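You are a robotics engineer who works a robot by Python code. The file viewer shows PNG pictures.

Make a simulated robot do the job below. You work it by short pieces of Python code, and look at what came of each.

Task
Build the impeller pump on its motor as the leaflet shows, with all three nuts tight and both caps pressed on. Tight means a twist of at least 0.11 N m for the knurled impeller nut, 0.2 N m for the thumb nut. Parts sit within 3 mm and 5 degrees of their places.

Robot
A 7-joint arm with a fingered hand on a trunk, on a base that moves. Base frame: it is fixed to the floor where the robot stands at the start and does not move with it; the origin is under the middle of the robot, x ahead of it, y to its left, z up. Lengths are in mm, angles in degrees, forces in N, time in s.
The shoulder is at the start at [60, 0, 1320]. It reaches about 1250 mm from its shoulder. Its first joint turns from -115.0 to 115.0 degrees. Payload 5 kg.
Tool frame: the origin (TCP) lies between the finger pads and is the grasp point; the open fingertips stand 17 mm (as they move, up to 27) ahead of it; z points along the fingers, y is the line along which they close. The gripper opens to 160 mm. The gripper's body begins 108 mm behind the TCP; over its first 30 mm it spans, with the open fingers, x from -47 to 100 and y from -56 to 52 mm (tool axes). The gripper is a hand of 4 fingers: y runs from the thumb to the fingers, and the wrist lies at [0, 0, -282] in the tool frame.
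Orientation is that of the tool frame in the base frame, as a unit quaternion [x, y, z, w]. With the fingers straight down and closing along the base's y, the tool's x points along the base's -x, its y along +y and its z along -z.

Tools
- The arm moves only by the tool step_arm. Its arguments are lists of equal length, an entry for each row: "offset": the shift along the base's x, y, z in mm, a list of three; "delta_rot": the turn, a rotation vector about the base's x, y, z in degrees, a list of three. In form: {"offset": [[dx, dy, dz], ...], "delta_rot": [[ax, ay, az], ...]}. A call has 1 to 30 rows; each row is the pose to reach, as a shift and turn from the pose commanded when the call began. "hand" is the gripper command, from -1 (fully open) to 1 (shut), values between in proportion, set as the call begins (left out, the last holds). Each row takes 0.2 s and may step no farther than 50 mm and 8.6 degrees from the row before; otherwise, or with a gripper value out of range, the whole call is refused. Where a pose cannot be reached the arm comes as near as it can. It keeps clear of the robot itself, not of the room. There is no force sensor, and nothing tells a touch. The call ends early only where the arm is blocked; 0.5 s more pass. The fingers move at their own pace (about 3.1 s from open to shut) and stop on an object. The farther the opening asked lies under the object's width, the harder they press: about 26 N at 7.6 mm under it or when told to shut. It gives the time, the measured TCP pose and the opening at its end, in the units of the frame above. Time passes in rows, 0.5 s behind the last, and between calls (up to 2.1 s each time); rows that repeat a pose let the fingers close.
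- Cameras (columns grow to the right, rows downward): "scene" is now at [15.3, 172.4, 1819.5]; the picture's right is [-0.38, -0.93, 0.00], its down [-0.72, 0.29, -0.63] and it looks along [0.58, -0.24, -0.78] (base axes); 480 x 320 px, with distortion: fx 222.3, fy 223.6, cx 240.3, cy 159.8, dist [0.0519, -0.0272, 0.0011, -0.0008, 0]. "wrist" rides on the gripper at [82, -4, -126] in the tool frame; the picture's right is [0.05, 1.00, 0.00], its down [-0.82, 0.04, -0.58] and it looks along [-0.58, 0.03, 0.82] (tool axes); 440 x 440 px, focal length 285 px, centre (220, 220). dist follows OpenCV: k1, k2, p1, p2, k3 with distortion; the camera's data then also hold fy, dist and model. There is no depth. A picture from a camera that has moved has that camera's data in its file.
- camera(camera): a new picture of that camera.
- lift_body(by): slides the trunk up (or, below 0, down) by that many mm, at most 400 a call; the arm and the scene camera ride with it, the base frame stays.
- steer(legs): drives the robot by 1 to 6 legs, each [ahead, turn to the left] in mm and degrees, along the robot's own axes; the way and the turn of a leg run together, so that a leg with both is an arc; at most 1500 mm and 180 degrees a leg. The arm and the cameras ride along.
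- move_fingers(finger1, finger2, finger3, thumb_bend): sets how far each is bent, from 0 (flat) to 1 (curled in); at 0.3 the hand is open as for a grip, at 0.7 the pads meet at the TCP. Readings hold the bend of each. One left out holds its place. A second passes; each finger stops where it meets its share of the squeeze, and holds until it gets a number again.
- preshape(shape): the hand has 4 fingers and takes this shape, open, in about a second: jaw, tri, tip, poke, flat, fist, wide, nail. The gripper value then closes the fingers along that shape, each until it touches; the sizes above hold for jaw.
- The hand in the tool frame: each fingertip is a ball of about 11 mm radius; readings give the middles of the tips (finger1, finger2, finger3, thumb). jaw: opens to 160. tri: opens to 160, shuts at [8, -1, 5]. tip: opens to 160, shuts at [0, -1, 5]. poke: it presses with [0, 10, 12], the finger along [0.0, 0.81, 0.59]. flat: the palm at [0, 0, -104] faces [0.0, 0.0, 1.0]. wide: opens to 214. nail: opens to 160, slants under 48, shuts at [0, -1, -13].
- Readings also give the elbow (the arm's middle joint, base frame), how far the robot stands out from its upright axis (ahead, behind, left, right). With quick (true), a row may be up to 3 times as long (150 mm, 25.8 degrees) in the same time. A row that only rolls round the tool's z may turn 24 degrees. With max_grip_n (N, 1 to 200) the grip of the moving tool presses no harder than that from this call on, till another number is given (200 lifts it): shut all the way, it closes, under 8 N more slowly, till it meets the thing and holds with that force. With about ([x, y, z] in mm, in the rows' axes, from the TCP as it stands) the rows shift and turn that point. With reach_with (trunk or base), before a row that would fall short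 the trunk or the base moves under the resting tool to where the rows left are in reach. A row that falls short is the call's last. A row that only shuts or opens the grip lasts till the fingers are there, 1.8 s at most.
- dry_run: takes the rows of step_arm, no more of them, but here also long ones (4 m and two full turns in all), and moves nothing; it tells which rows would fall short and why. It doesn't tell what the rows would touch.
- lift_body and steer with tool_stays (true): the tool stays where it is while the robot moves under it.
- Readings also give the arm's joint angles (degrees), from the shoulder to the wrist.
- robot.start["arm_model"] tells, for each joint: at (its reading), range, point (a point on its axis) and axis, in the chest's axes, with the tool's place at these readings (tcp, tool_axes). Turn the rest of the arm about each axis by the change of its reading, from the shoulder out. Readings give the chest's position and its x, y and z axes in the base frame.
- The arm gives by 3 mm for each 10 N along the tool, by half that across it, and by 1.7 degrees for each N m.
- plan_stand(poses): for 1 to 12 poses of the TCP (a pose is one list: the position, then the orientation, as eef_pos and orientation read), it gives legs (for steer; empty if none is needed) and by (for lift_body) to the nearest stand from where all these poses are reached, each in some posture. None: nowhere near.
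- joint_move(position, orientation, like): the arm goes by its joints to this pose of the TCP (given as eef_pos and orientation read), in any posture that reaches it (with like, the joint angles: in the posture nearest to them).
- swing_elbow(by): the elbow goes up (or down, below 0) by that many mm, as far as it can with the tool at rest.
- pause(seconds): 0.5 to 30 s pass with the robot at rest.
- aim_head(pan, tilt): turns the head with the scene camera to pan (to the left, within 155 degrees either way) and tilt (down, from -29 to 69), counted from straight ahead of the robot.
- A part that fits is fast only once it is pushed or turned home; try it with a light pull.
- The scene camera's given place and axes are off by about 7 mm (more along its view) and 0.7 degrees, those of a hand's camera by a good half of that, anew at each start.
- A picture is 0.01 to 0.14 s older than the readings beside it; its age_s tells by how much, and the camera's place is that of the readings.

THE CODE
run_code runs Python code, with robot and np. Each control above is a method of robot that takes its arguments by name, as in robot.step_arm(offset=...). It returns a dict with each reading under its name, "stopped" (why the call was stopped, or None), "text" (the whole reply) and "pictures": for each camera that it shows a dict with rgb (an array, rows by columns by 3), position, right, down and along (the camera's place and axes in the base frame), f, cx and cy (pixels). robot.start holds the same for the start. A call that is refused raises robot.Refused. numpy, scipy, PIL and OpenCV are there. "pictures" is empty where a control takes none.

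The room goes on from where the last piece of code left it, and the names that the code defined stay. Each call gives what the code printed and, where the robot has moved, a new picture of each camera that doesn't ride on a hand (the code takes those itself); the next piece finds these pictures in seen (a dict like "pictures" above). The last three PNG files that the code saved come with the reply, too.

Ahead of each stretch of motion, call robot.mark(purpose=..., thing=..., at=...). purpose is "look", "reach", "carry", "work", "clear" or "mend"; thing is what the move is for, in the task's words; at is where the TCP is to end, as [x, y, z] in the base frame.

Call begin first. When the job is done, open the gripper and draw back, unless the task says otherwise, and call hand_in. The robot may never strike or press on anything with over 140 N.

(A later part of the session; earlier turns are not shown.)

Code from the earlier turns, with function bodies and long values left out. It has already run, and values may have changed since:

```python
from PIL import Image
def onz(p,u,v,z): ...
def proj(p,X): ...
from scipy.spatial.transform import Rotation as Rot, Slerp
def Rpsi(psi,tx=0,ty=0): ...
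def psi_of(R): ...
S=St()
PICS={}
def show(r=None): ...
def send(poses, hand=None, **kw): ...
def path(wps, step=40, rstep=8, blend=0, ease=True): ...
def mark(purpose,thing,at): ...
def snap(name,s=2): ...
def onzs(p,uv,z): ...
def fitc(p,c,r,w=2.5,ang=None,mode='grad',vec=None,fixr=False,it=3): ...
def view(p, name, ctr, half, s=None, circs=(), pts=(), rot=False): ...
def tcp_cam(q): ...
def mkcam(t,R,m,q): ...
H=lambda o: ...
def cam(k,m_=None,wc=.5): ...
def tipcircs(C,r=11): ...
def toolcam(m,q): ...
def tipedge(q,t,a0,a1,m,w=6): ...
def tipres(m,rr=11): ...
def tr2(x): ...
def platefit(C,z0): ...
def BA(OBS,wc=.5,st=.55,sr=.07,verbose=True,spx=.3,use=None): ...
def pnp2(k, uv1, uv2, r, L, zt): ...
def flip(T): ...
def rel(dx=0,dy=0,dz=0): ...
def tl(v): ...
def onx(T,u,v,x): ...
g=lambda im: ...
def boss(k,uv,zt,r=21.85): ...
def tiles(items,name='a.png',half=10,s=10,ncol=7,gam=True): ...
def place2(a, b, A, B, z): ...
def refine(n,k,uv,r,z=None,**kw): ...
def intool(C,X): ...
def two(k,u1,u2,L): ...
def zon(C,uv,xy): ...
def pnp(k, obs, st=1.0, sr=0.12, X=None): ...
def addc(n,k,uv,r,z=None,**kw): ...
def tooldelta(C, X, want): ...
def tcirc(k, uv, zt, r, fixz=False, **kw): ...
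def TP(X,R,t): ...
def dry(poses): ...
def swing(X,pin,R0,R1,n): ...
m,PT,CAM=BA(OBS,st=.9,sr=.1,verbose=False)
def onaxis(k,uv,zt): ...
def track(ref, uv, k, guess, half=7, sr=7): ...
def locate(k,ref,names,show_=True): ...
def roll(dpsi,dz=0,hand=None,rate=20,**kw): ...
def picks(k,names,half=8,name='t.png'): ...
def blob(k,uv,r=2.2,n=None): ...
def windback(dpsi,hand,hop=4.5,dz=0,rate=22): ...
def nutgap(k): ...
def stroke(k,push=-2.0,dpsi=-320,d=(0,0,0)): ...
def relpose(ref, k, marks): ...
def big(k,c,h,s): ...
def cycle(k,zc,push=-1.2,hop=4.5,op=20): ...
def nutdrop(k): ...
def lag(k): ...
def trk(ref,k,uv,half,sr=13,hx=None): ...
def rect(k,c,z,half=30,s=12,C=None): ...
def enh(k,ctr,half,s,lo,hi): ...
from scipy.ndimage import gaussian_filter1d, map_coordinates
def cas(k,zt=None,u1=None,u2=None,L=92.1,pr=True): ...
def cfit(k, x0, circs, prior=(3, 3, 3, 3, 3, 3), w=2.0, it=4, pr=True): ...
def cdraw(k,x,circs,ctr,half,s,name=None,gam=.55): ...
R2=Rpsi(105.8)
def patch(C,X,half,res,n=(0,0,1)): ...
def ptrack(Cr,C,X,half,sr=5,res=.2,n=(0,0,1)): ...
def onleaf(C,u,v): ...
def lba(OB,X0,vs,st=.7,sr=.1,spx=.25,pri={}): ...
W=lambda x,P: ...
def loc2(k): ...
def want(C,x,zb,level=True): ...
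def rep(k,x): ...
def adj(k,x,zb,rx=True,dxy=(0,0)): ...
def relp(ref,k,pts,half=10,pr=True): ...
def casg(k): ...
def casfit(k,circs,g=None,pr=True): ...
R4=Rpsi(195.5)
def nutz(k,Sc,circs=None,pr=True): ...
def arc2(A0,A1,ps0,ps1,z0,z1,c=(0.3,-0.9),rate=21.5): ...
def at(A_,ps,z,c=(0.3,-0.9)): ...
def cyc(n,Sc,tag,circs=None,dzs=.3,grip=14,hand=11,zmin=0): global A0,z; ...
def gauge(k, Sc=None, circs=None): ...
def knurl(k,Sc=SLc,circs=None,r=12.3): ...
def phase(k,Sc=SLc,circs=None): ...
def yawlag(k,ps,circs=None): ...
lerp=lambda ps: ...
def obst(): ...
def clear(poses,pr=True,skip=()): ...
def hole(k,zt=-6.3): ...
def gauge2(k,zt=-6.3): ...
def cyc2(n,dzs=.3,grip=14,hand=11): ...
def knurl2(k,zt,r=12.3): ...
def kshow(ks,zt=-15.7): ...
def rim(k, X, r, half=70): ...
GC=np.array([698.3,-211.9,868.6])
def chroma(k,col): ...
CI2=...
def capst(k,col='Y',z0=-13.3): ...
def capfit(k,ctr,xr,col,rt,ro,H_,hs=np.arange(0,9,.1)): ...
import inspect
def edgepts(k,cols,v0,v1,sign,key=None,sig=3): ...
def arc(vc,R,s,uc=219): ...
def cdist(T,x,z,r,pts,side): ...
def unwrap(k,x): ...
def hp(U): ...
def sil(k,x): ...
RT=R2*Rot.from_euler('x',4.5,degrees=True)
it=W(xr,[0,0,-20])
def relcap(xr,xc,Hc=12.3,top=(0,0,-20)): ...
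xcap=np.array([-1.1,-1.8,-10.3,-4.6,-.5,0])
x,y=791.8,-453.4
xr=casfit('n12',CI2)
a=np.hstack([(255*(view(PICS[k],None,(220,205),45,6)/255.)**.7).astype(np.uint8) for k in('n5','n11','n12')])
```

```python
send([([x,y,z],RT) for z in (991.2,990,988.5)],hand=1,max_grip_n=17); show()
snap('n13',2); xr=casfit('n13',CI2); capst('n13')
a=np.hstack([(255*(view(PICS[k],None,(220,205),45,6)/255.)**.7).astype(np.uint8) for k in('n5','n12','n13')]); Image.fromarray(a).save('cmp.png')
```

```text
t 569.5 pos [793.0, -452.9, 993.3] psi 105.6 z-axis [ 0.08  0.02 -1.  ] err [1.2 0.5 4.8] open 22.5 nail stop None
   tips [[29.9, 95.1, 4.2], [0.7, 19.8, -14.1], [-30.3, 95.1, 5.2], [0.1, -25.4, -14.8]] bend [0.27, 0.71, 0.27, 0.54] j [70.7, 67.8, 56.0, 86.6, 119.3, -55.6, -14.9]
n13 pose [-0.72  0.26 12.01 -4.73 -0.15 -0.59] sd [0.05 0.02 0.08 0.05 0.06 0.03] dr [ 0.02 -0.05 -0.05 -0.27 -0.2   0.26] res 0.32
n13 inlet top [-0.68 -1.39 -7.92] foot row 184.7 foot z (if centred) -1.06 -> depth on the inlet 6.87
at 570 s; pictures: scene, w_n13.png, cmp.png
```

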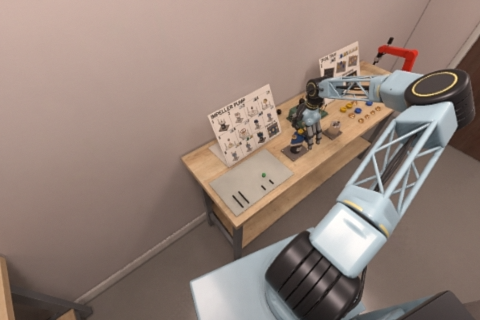

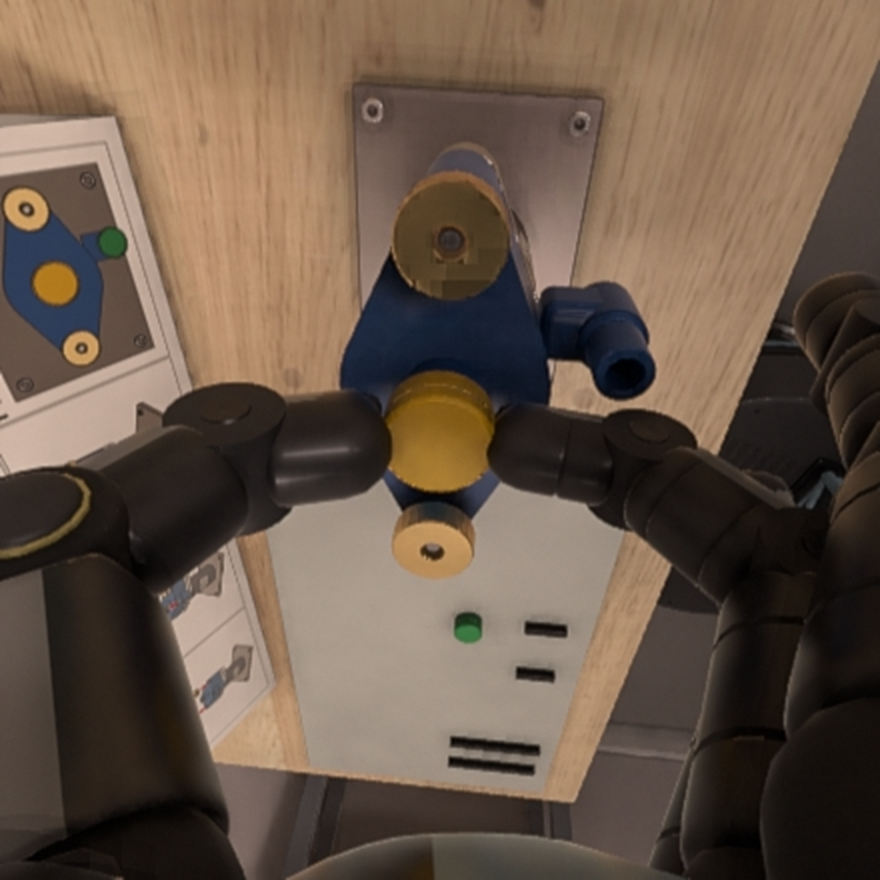

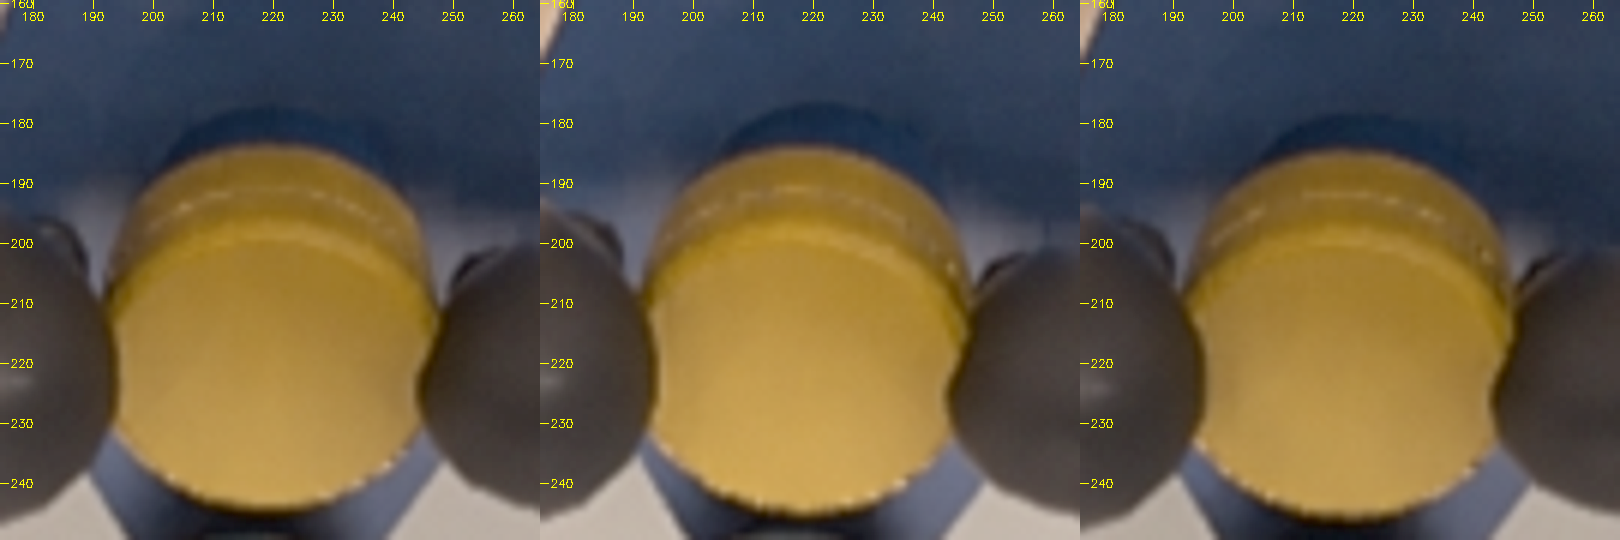

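```python
def gapst(k):
    it=W(casfit(k,CI2,pr=False),[0,0,-20]); q=PICS[k]
    a=np.asarray(q['rgb']).astype(float); T=toolcam(m,q); xr=casfit(k,CI2,pr=False)
    ub=proj(T,W(xr,[11.55,0,0]))[0] if np.ndim(proj(T,W(xr,[11.55,0,0])))>1 else proj(T,W(xr,[11.55,0,0]))
    Y=np.asarray(PICS[chroma(k,'Y')]['rgb'])[...,0]; vs=np.arange(170,200,.1)
    p=np.mean([map_coordinates(Y,[vs,np.full_like(vs,u)],order=1) for u in np.arange(214,225)],0); v=vs[np.argmax(np.gradient(gaussian_filter1d(p,4)))]
    print(k,'TCP z by picture %.1f'%(1001.7+it[2]),'lag %.1f'%(1001.7+it[2]-S.cp[2]),'inlet xy',np.round(it[:2],2),'rows: inlet base %.1f cap foot %.1f gap %.1f'%(ub[1],v,v-ub[1]))
for k in('n1','n2','n3','n5','n6','n7','n11','n12','n13'): gapst(k)
send([([x,y,987],RT)]); show()
snap('n14',2); gapst('n14'); capst('n14')
```

```text
n1 TCP z by picture 1008.4 lag 19.9 inlet xy [-0.76 -2.84] rows: inlet base 165.5 cap foot 172.0 gap 6.5
n2 TCP z by picture 1004.8 lag 16.3 inlet xy [-1.13 -2.14] rows: inlet base 168.8 cap foot 175.1 gap 6.3
n3 TCP z by picture 1003.8 lag 15.3 inlet xy [-0.86 -1.49] rows: inlet base 169.3 cap foot 175.8 gap 6.5
n5 TCP z by picture 994.9 lag 6.4 inlet xy [-0.92 -0.85] rows: inlet base 176.7 cap foot 183.7 gap 7.0
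n6 TCP z by picture 996.6 lag 8.1 inlet xy [-0.81 -1.02] rows: inlet base 175.1 cap foot 182.6 gap 7.5
n7 TCP z by picture 1000.3 lag 11.8 inlet xy [-0.57 -0.05] rows: inlet base 171.8 cap foot 182.7 gap 10.9
n11 TCP z by picture 997.7 lag 9.2 inlet xy [ 0.01 -1.06] rows: inlet base 173.0 cap foot 182.6 gap 9.6
n12 TCP z by picture 995.3 lag 6.8 inlet xy [-0.34 -1.14] rows: inlet base 175.6 cap foot 184.6 gap 9.0
n13 TCP z by picture 993.8 lag 5.3 inlet xy [-0.68 -1.39] rows: inlet base 177.5 cap foot 184.7 gap 7.2
t 570.0 pos [793.0, -452.9, 993.0] psi 105.7 z-axis [ 0.08  0.02 -1.  ] err [1.2 0.5 6. ] open 23.0 nail stop None
   tips [[29.9, 95.1, 4.2], [0.7, 19.8, -14.1], [-30.0, 94.5, 5.2], [0.1, -25.4, -14.8]] bend [0.27, 0.71, 0.27, 0.54] j [70.7, 67.8, 55.9, 86.6, 119.3, -55.7, -14.9]
n14 TCP z by picture 993.4 lag 6.4 inlet xy [-0.32 -1.49] rows: inlet base 177.2 cap foot 184.7 gap 7.5
n14 inlet top [-0.32 -1.49 -8.27] foot row 184.7 foot z (if centred) -1.71 -> depth on the inlet 6.55
at 570 s; pictures: scene, w_n14.png
```

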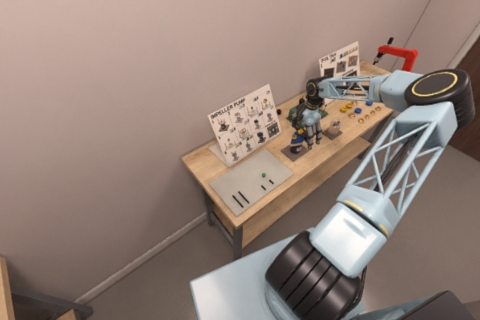

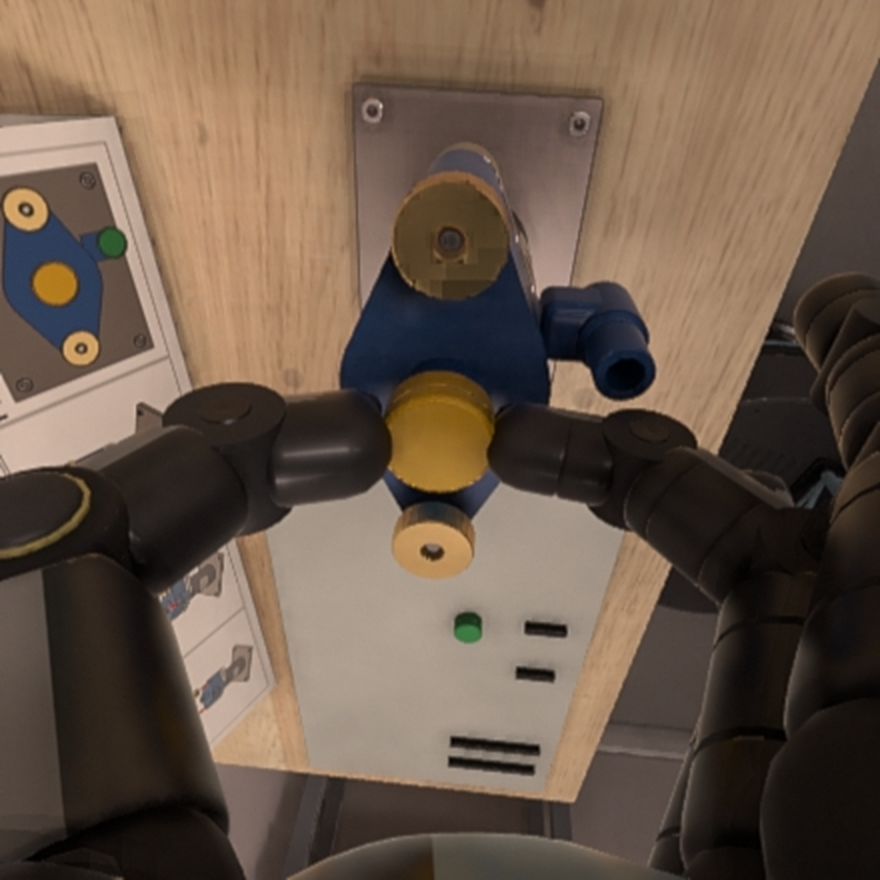

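```python
mark('work','yellow cap',[x,y,996])
send([([x,y,z],RT) for z in (992,995.5,996.8)]); show()
snap('n15',2); gapst('n15')
a=np.hstack([(255*(view(PICS[k],None,(220,205),45,8)/255.)**.7).astype(np.uint8) for k in('n14','n15')]); Image.fromarray(a).save('cmp.png')
```

```text
t 570.9 pos [791.7, -455.0, 995.2] psi 105.6 z-axis [ 0.08  0.02 -1.  ] err [-0.1 -1.6 -1.6] open 20.3 nail stop None
   tips [[29.9, 95.1, 4.2], [-0.6, 20.1, -12.5], [-30.0, 94.5, 5.2], [-0.2, -24.2, -14.6]] bend [0.27, 0.71, 0.27, 0.54] j [70.8, 67.6, 56.1, 86.6, 119.6, -56.1, -15.1]
n15 TCP z by picture 995.8 lag -1.0 inlet xy [-0.39 -1.67] rows: inlet base 175.2 cap foot 182.6 gap 7.4
at 571 s; pictures: scene, w_n15.png, cmp.png
```

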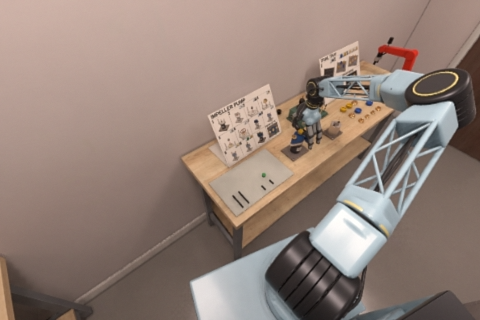

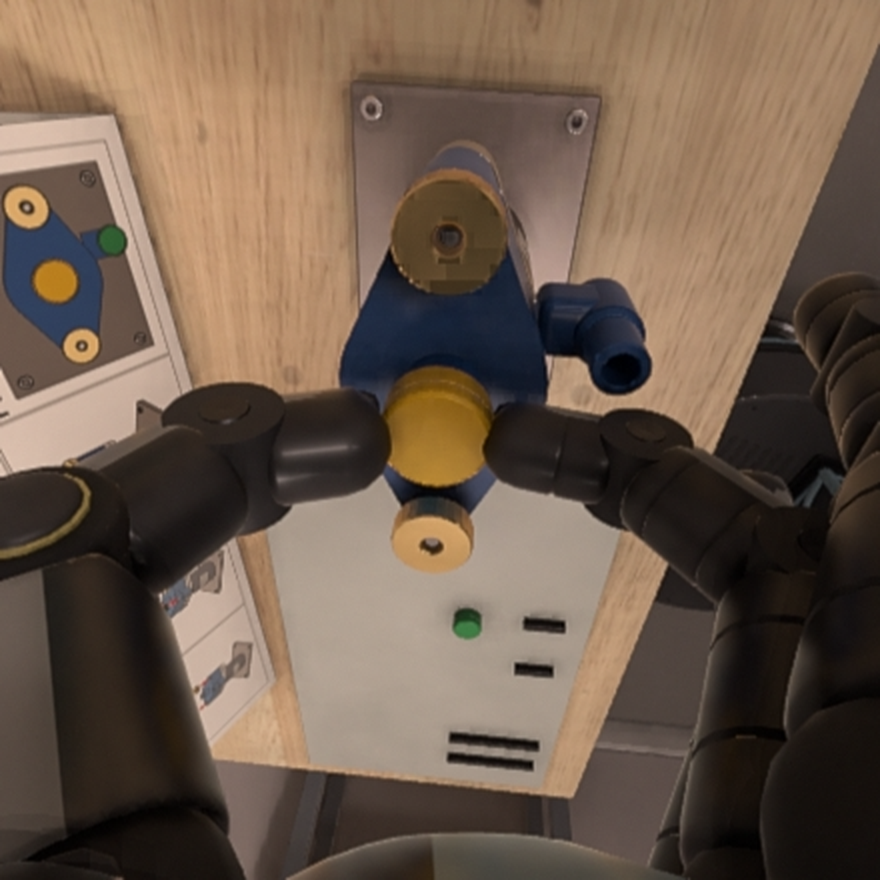

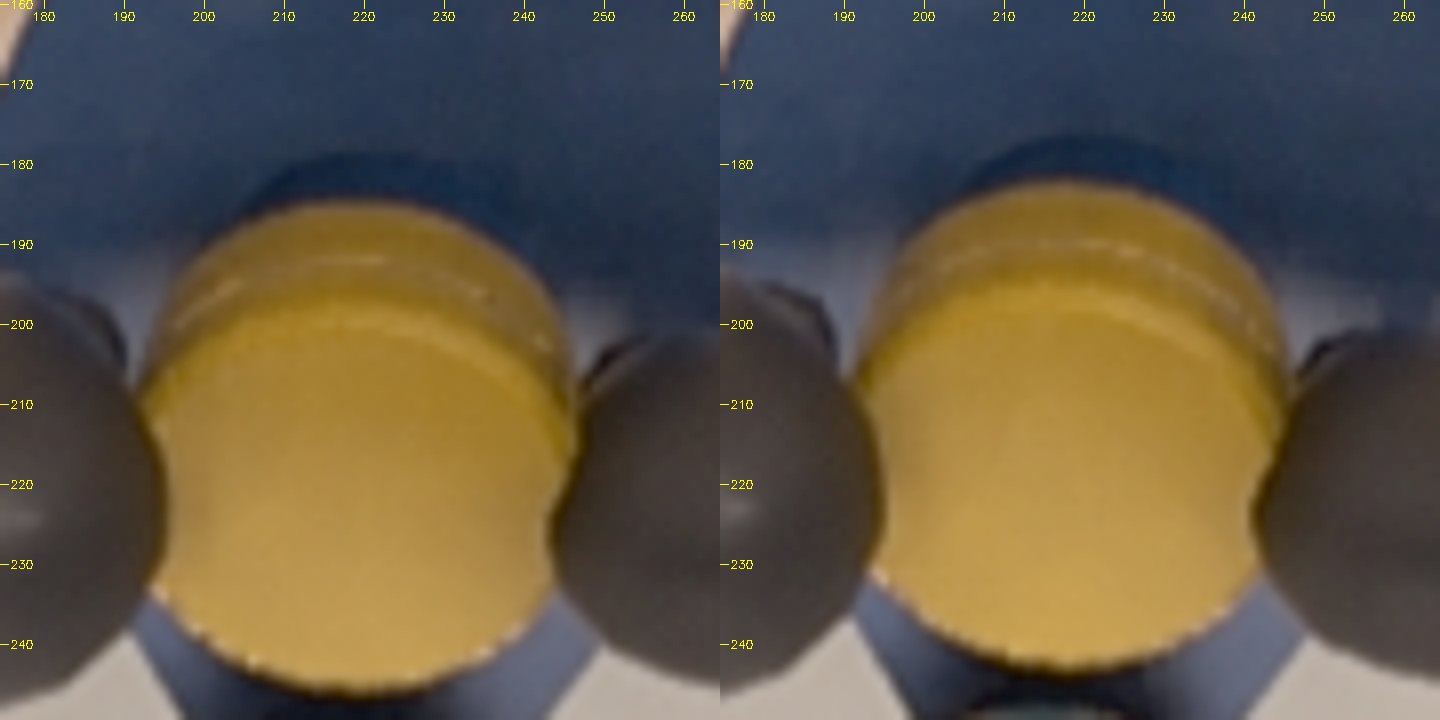

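```python
send([([x,y,998.3],RT)]); show()
snap('n16',2); gapst('n16')
a=np.hstack([(255*(view(PICS[k],None,(220,205),45,8)/255.)**.7).astype(np.uint8) for k in('n15','n16')]); Image.fromarray(a).save('cmp.png')
```

```text
t 571.5 pos [792.3, -454.3, 998.2] psi 105.6 z-axis [ 0.08  0.02 -1.  ] err [ 0.5 -0.9 -0.1] open 19.2 nail stop None
   tips [[29.9, 95.1, 4.2], [0.1, 19.8, -11.1], [-30.0, 94.5, 5.2], [-0.4, -23.5, -14.1]] bend [0.27, 0.71, 0.27, 0.54] j [70.9, 67.5, 56.2, 86.7, 119.7, -56.0, -15.1]
n16 TCP z by picture 998.2 lag -0.1 inlet xy [-0.9  -1.05] rows: inlet base 174.1 cap foot 180.7 gap 6.6
at 571 s; pictures: scene, w_n16.png, cmp.png
```

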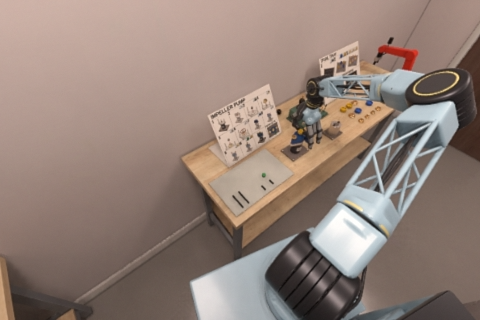

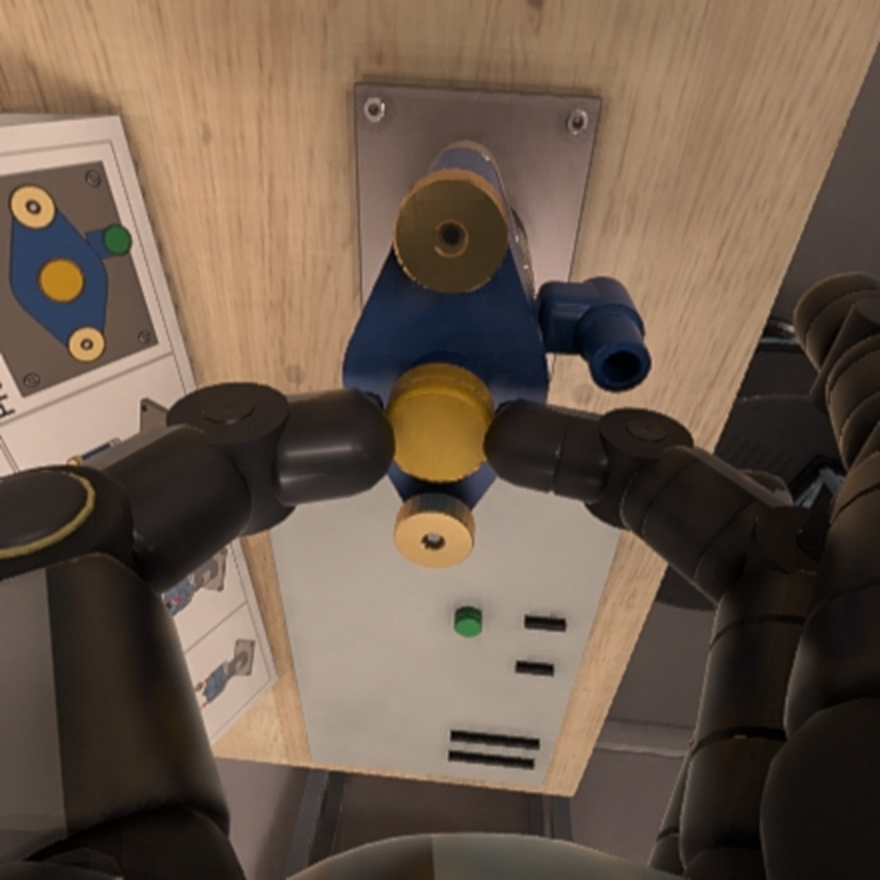

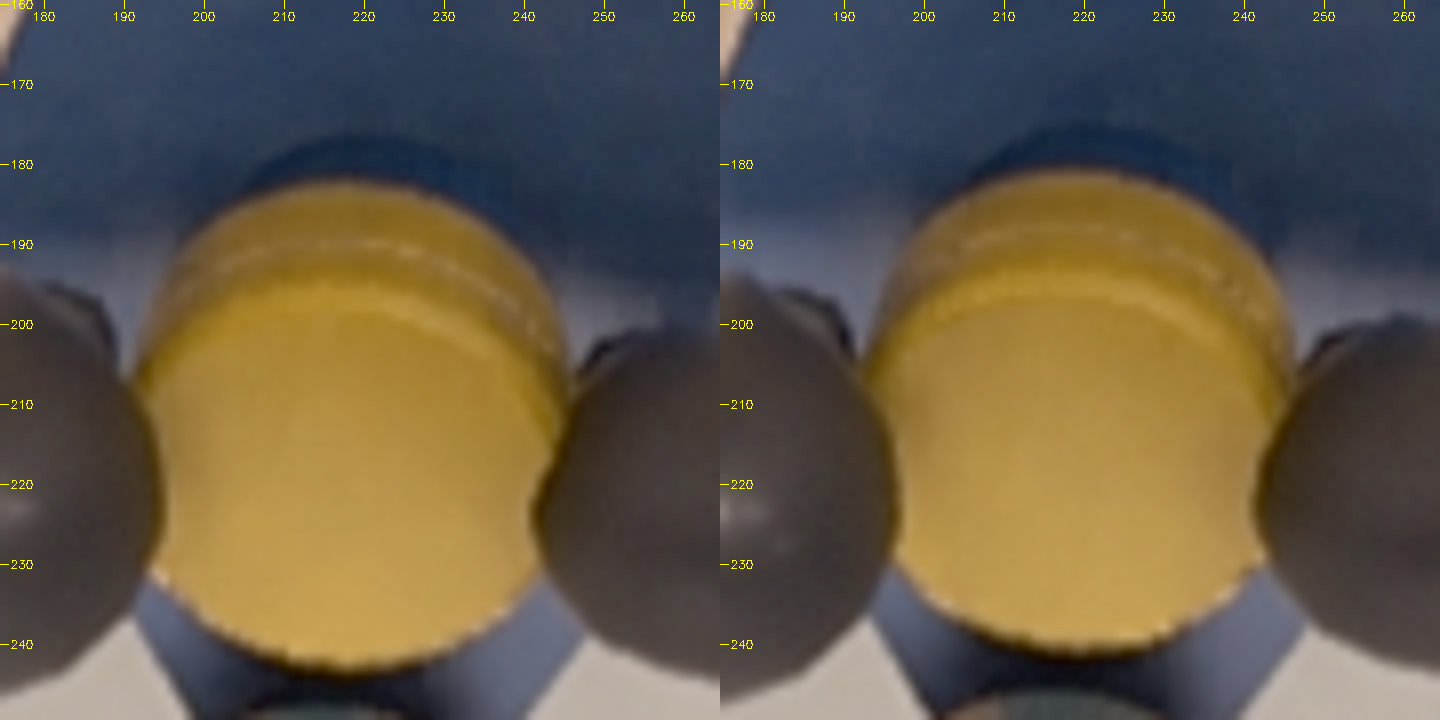

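```python
EXTRA=[(792.6,-453.5,14.5,1007.5)]
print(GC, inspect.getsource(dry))
gx,gy=GC[0],GC[1]
pre=np.array([gx,gy,877.])-R4.apply([.3,-.9,0])
wp=[([790,-452,1022],Rpsi(106)),([765,-395,1034],Rpsi(130)),([722,-275,1020],Rpsi(178)),([pre[0]+2,pre[1]-6,935],R4),(pre,R4)]
ps=path(wp,step=42,rstep=8.4,blend=14)
print(len(ps)); 
for p,R in ps: print(np.round(p),round(psi_of(R)))
clear(ps,skip=('tips',))
S0=(S.cp.copy(),S.cR)
S.cp,S.cR=ps[1]; clear(ps[2:]); S.cp,S.cR=S0
dry(ps)
```

```text
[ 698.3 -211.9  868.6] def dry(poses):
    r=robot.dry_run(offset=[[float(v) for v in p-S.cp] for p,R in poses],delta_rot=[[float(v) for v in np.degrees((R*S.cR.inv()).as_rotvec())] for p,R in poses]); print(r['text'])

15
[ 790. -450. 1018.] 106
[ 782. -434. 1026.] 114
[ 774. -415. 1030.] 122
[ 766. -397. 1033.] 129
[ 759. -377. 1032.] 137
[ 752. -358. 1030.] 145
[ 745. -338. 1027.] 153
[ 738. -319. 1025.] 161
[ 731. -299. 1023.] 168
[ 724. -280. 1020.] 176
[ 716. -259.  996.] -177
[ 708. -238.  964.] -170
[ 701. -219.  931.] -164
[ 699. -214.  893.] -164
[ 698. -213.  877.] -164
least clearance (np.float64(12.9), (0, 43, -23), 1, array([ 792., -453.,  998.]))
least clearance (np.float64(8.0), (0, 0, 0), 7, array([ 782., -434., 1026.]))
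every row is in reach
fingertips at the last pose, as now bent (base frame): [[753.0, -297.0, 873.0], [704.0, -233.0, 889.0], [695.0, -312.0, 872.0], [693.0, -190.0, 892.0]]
at 571 s; pictures: scene
```

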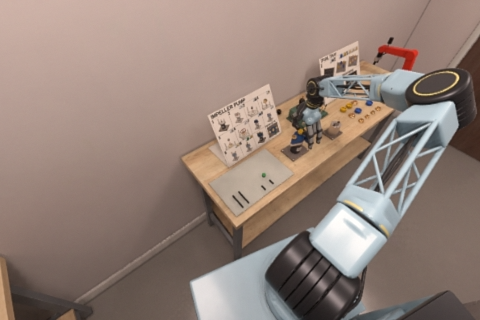

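```python
mark('clear','yellow cap',[791,-453,1014])
send([(S.cp.copy(),S.cR)],hand=H(33),max_grip_n=200); show()
mark('reach','green cap',pre)
ps2=[(np.array([791.5,-453.2,1010.]),R2*Rot.from_euler('x',2,degrees=True)),(np.array([789.,-448,1022.]),Rpsi(108))]+ps[1:]
if S.r['opening']>28:
    send(ps2); show()
    snap('g0',2)
```

```text
t 573.0 pos [792.2, -454.9, 998.8] psi 105.6 z-axis [ 0.08  0.02 -1.  ] err [ 0.4 -1.5  0.5] open 33.7 nail stop None
   tips [[30.5, 122.0, -12.8], [0.6, 28.8, -10.9], [-30.4, 121.6, -12.1], [-0.4, -30.2, -14.0]] bend [0.04, 0.66, 0.04, 0.51] j [70.9, 67.4, 56.2, 86.6, 119.7, -56.1, -15.1]
t 576.7 pos [698.8, -214.8, 878.8] psi -164.7 z-axis [-0.01  0.01 -1.  ] err [ 0.5 -2.   1.8] open 32.8 nail stop None
   tips [[30.1, 124.4, -13.9], [0.2, 27.0, -11.7], [-30.1, 124.5, -15.3], [-0.4, -30.2, -14.0]] bend [0.02, 0.67, 0.02, 0.51] j [66.3, 73.4, 56.1, 114.2, 93.6, -52.7, -63.9]
at 577 s; pictures: scene, w_g0.png
```

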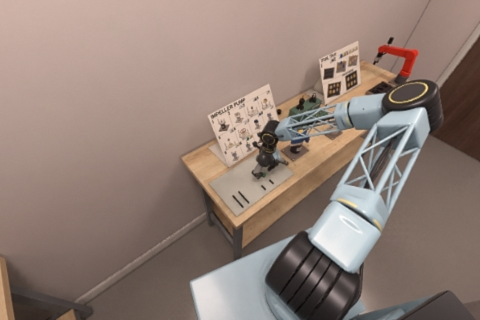

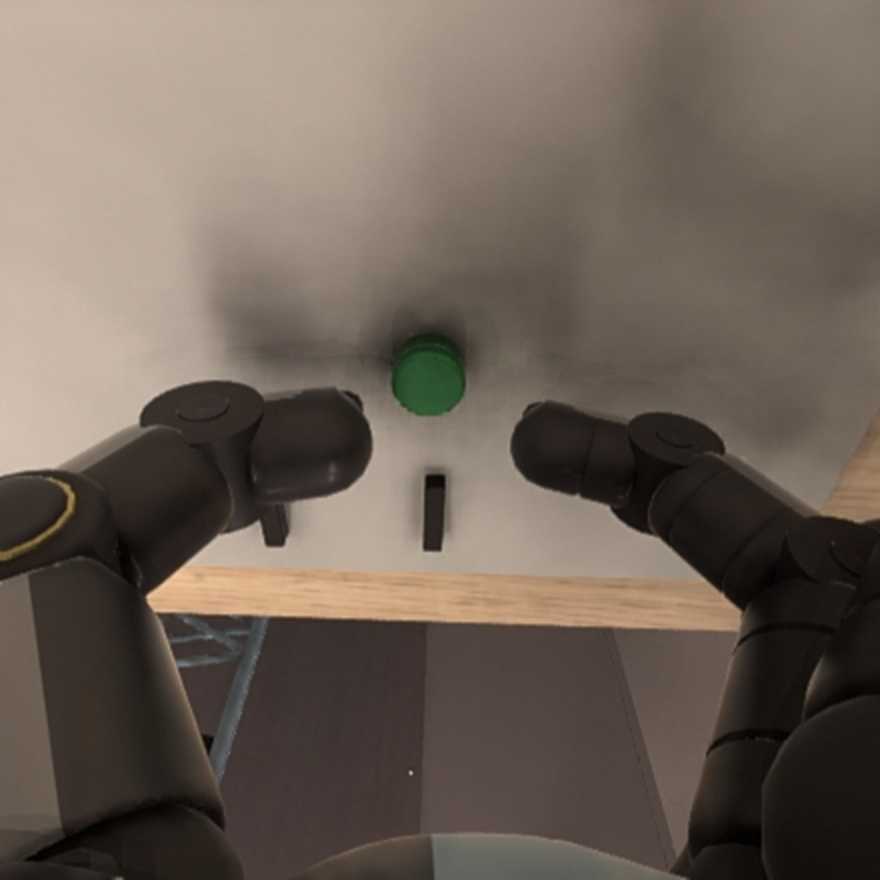

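```python
GM=[((0,0,1.0),10.0,list(range(120,241,5))),((0,0,12.3),10.2,list(range(-60,61,5)))]
k='g0'; T=toolcam(m,PICS[k]); C=cam(k); g=intool(C,GC); print('expected',g, 'tcp by cam',C.get('tcp'))
zt=PICS[k]['tcp'][2]-868.6; print(zt)
P=onz(T,214.3,190.5,zt); print(P)
xg=cfit(chroma(k,'G'),[P[0],P[1],zt,0,0,0],GM,prior=(3,3,.05,.05,.05,.01))
xg2=cfit(k,xg,GM,prior=(3,3,.05,.05,.05,.01))
cdraw(k,xg,GM,(214,188),35,12,'cmp.png')
print(S.p+S.R.apply(xg[:3]))
```

```text
expected [ 0.51 -2.4   9.71] tcp by cam [ 698.49 -214.42  878.29]
10.199999999999932
[ 3.68 -3.8  10.2 ]
g0c pose [ 2.07 -3.99 10.21 -0.   -0.   -0.  ] sd [0.09 0.03 0.05 0.05 0.05 0.01] dr [-0.2  -0.26] res 0.11
g0 pose [ 2.02 -3.97 10.2  -0.   -0.01 -0.  ] sd [0.09 0.03 0.05 0.05 0.05 0.01] dr [0.09 0.14] res 0.11
[ 699.7  -210.33  868.62]
at 577 s; pictures: cmp.png
```

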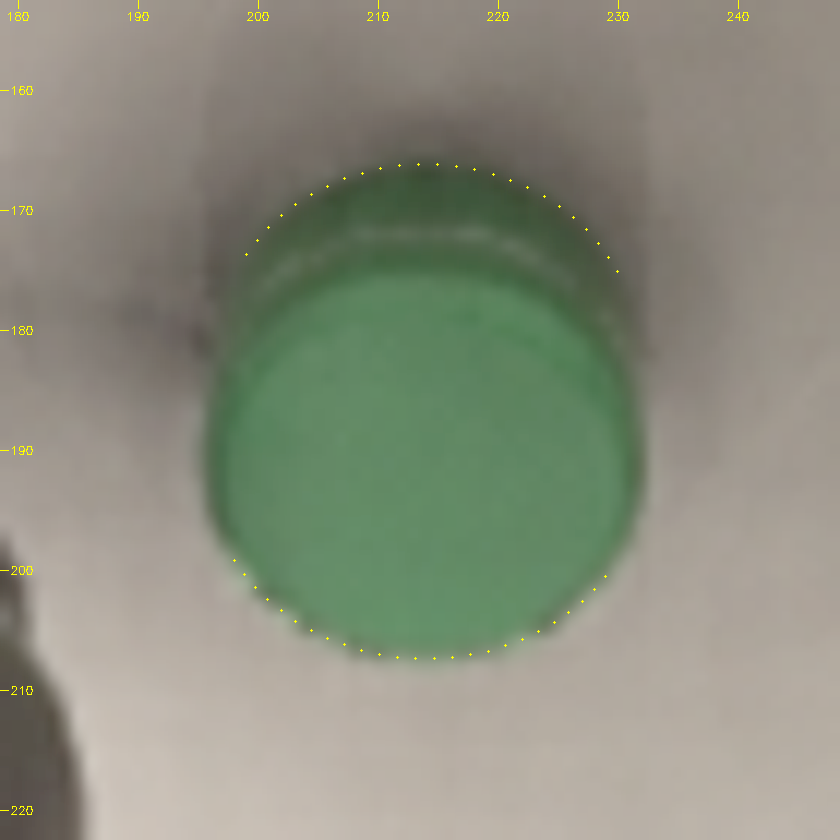

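```python
x,y=699.2,-210.5
mark('reach','green cap',[x,y,855.3])
send([([x,y,869],R4),([x,y,861],R4),([x,y,858],R4)]); show()
snap('g1',2); k='g1'; T=toolcam(m,PICS[k]); zt=PICS[k]['tcp'][2]-868.6
xg=cfit(chroma(k,'G'),[.3,-.9,zt,0,0,0],GM,prior=(3,3,.05,.05,.05,.01),w=3); xg=cfit(chroma(k,'G'),xg,GM,prior=(3,3,.05,.05,.05,.01))
cdraw(k,xg,GM,(220,210),45,9,'cmp.png'); print(S.p+S.R.apply(xg[:3]))
```

```text
t 577.6 pos [698.8, -210.3, 858.6] psi -164.7 z-axis [-0.01  0.01 -1.  ] err [-0.4  0.2  0.6] open 32.8 nail stop None
   tips [[30.1, 124.4, -13.9], [0.2, 27.0, -11.7], [-30.1, 124.5, -15.3], [-0.4, -30.2, -14.0]] bend [0.02, 0.67, 0.02, 0.51] j [65.6, 75.3, 54.8, 113.5, 91.3, -52.1, -62.6]
g1c pose [ 2.04 -1.67 -9.99 -0.    0.   -0.  ] sd [0.09 0.03 0.05 0.05 0.05 0.01] dr [-0.23 -0.38] res 0.10
g1c pose [ 2.03 -1.68 -9.98 -0.01  0.   -0.  ] sd [0.09 0.03 0.05 0.05 0.05 0.01] dr [-0.23 -0.38] res 0.10
[ 700.37 -208.24  868.59]
at 578 s; pictures: scene, w_g1.png, cmp.png
```

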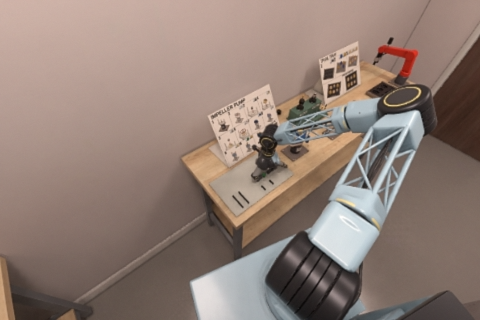

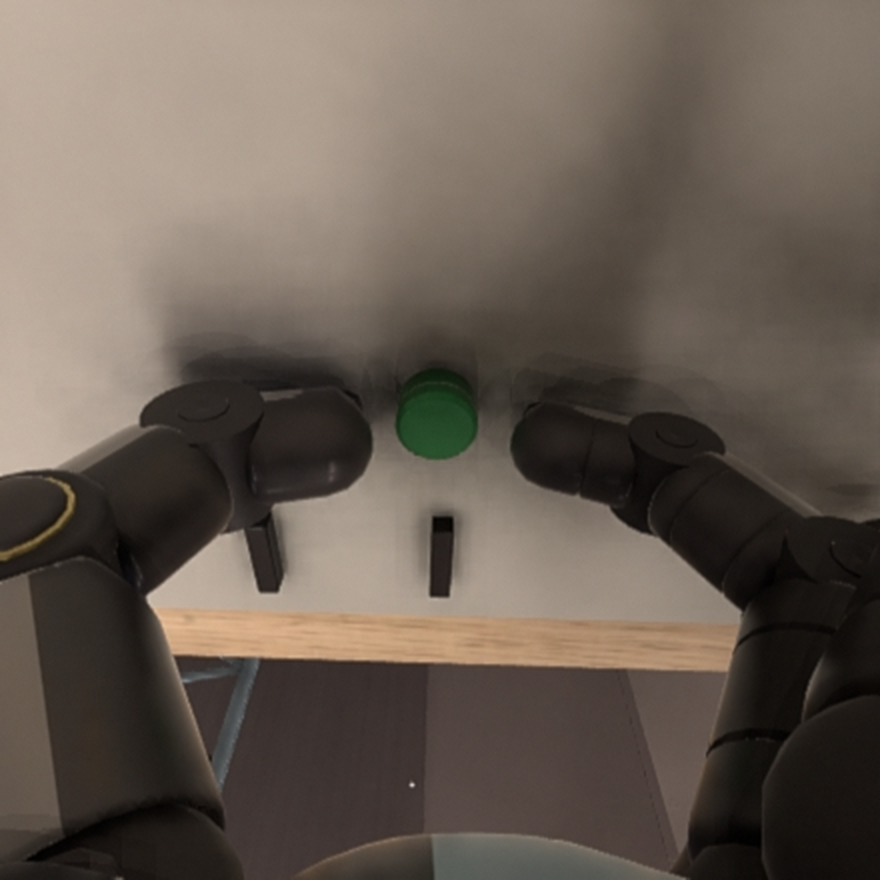

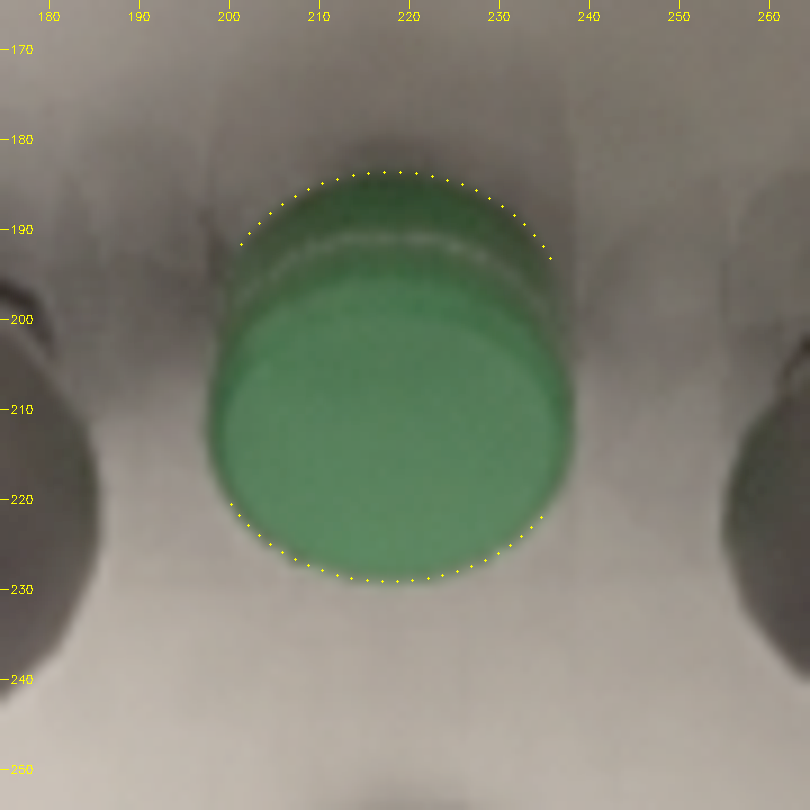

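```python
x,y=700.9,-209.3
send([([x,y,857],R4),([x,y,854.2],R4)]); show()
snap('g2',2); k='g2'; T=toolcam(m,PICS[k]); zt=PICS[k]['tcp'][2]-868.6
xg=cfit(chroma(k,'G'),[.3,-.9,zt,0,0,0],GM,prior=(3,3,.05,.05,.05,.01),w=3); xg=cfit(chroma(k,'G'),xg,GM,prior=(3,3,.05,.05,.05,.01))
cdraw(k,xg,GM,(220,210),45,9,'cmp.png'); print(S.p+S.R.apply(xg[:3]))
```

```text
t 578.5 pos [703.1, -209.1, 855.3] psi -164.7 z-axis [-0.01  0.01 -1.  ] err [2.2 0.2 1.1] open 32.8 nail stop None
   tips [[30.1, 124.4, -13.9], [0.2, 27.0, -11.7], [-30.1, 124.5, -15.3], [-0.4, -30.2, -14.0]] bend [0.02, 0.67, 0.02, 0.51] j [65.1, 75.6, 54.6, 113.0, 91.2, -52.0, -62.5]
g2c pose [ -1.5   -0.73 -13.29  -0.    -0.01  -0.  ] sd [0.07 0.02 0.05 0.05 0.05 0.01] dr [-0.02 -0.5 ] res 0.08
g2c pose [ -1.51  -0.73 -13.29  -0.    -0.01  -0.  ] sd [0.07 0.02 0.05 0.05 0.05 0.01] dr [-0.02 -0.5 ] res 0.08
[ 701.52 -208.89  868.6 ]
at 578 s; pictures: scene, w_g2.png, cmp.png
```

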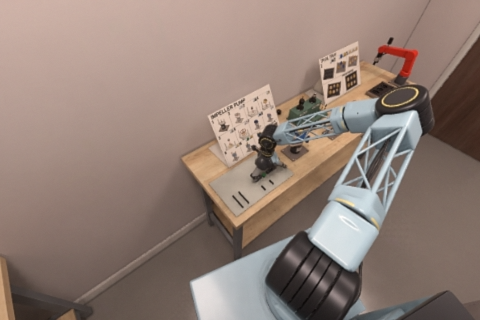

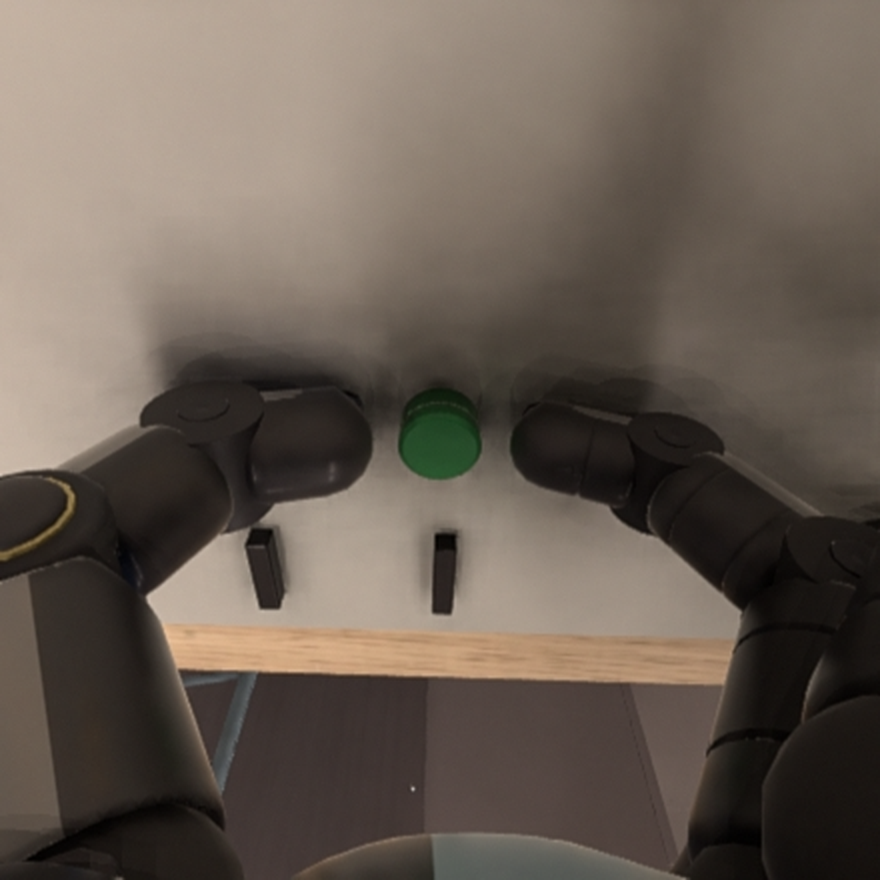

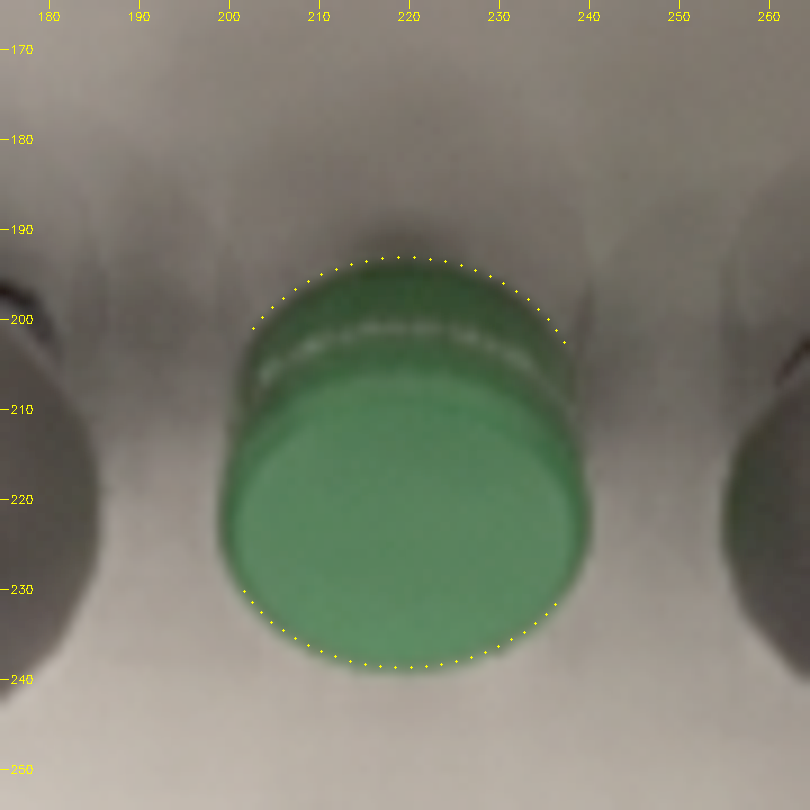

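```python
x,y=700.0,-209.5
send([([x,y,854.3],R4)],hand=H(27)); show()
snap('g3',2); k='g3'; T=toolcam(m,PICS[k]); zt=PICS[k]['tcp'][2]-868.6
xg=cfit(chroma(k,'G'),[-.5,-.9,zt,0,0,0],GM,prior=(3,3,.05,.05,.05,.01),w=3); xg=cfit(chroma(k,'G'),xg,GM,prior=(3,3,.05,.05,.05,.01))
cdraw(k,xg,GM,(220,210),45,9,'cmp.png'); print(S.p+S.R.apply(xg[:3]))
```

```text
t 579.4 pos [701.5, -208.8, 854.2] psi -164.7 z-axis [-0.    0.01 -1.  ] err [ 1.5  0.7 -0.1] open 24.9 nail stop None
   tips [[29.8, 125.0, -15.5], [0.2, 24.1, -11.7], [-30.1, 124.9, -14.6], [0.2, -26.5, -14.4]] bend [0.01, 0.69, 0.01, 0.53] j [65.1, 75.6, 54.6, 113.1, 91.1, -52.0, -62.3]
g3c pose [ -0.31  -1.69 -14.39  -0.     0.01  -0.  ] sd [0.11 0.03 0.05 0.05 0.05 0.01] dr [-0.18 -0.49] res 0.13
g3c pose [ -0.38  -1.7  -14.37  -0.01   0.01  -0.  ] sd [0.11 0.03 0.05 0.05 0.05 0.01] dr [-0.22 -0.43] res 0.13
[ 700.73 -207.37  868.59]
at 579 s; pictures: scene, w_g3.png, cmp.png
```

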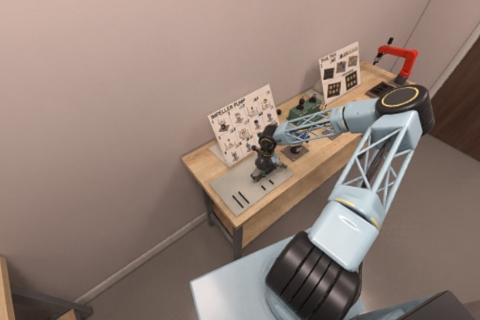

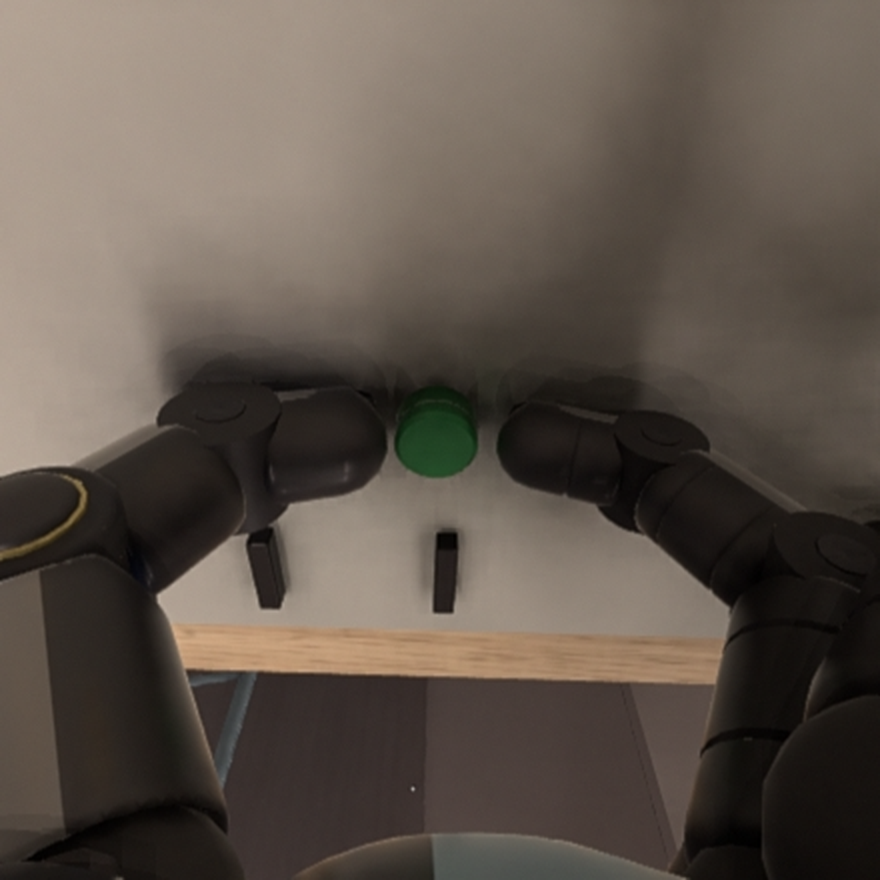

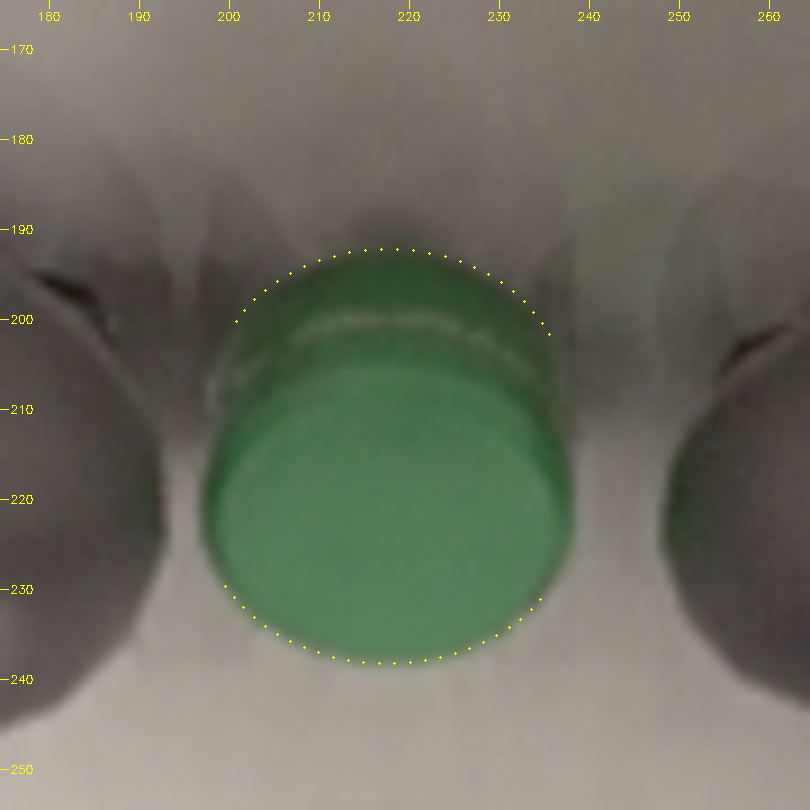

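```python
send([([x,y,854.2],R4)]*3,hand=1,max_grip_n=12); show()
snap('g4',0)
mark('carry','green cap',[755,-481,1000])
send([([x,y,859],R4),([x,y,868],R4),([x,y,878],R4)]); show()
snap('g5',2)
a=np.hstack([(255*(view(PICS[k],None,(220,212),40,8)/255.)**.6).astype(np.uint8) for k in('g4','g5')]); Image.fromarray(a).save('cmp.png')
```

```text
t 581.1 pos [701.9, -212.3, 855.6] psi -164.8 z-axis [ 0.01 -0.01 -1.  ] err [ 1.9 -2.8  1.4] open 16.1 nail stop None
   tips [[30.1, 114.1, -5.5], [-0.3, 17.7, -13.0], [-30.1, 112.5, -5.5], [-0.4, -21.0, -15.9]] bend [0.1, 0.72, 0.12, 0.56] j [64.8, 75.1, 54.3, 113.6, 89.8, -52.0, -60.9]
t 582.2 pos [700.6, -209.9, 879.2] psi -164.7 z-axis [-0.  0. -1.] err [ 0.6 -0.4  1.2] open 16.1 nail stop None
   tips [[30.1, 101.6, 2.0], [-0.3, 17.7, -13.0], [-30.1, 94.5, 4.7], [-0.4, -21.0, -15.9]] bend [0.21, 0.72, 0.27, 0.56] j [66.0, 73.7, 56.3, 114.4, 92.9, -52.9, -62.9]
at 582 s; pictures: scene, w_g5.png, cmp.png
```

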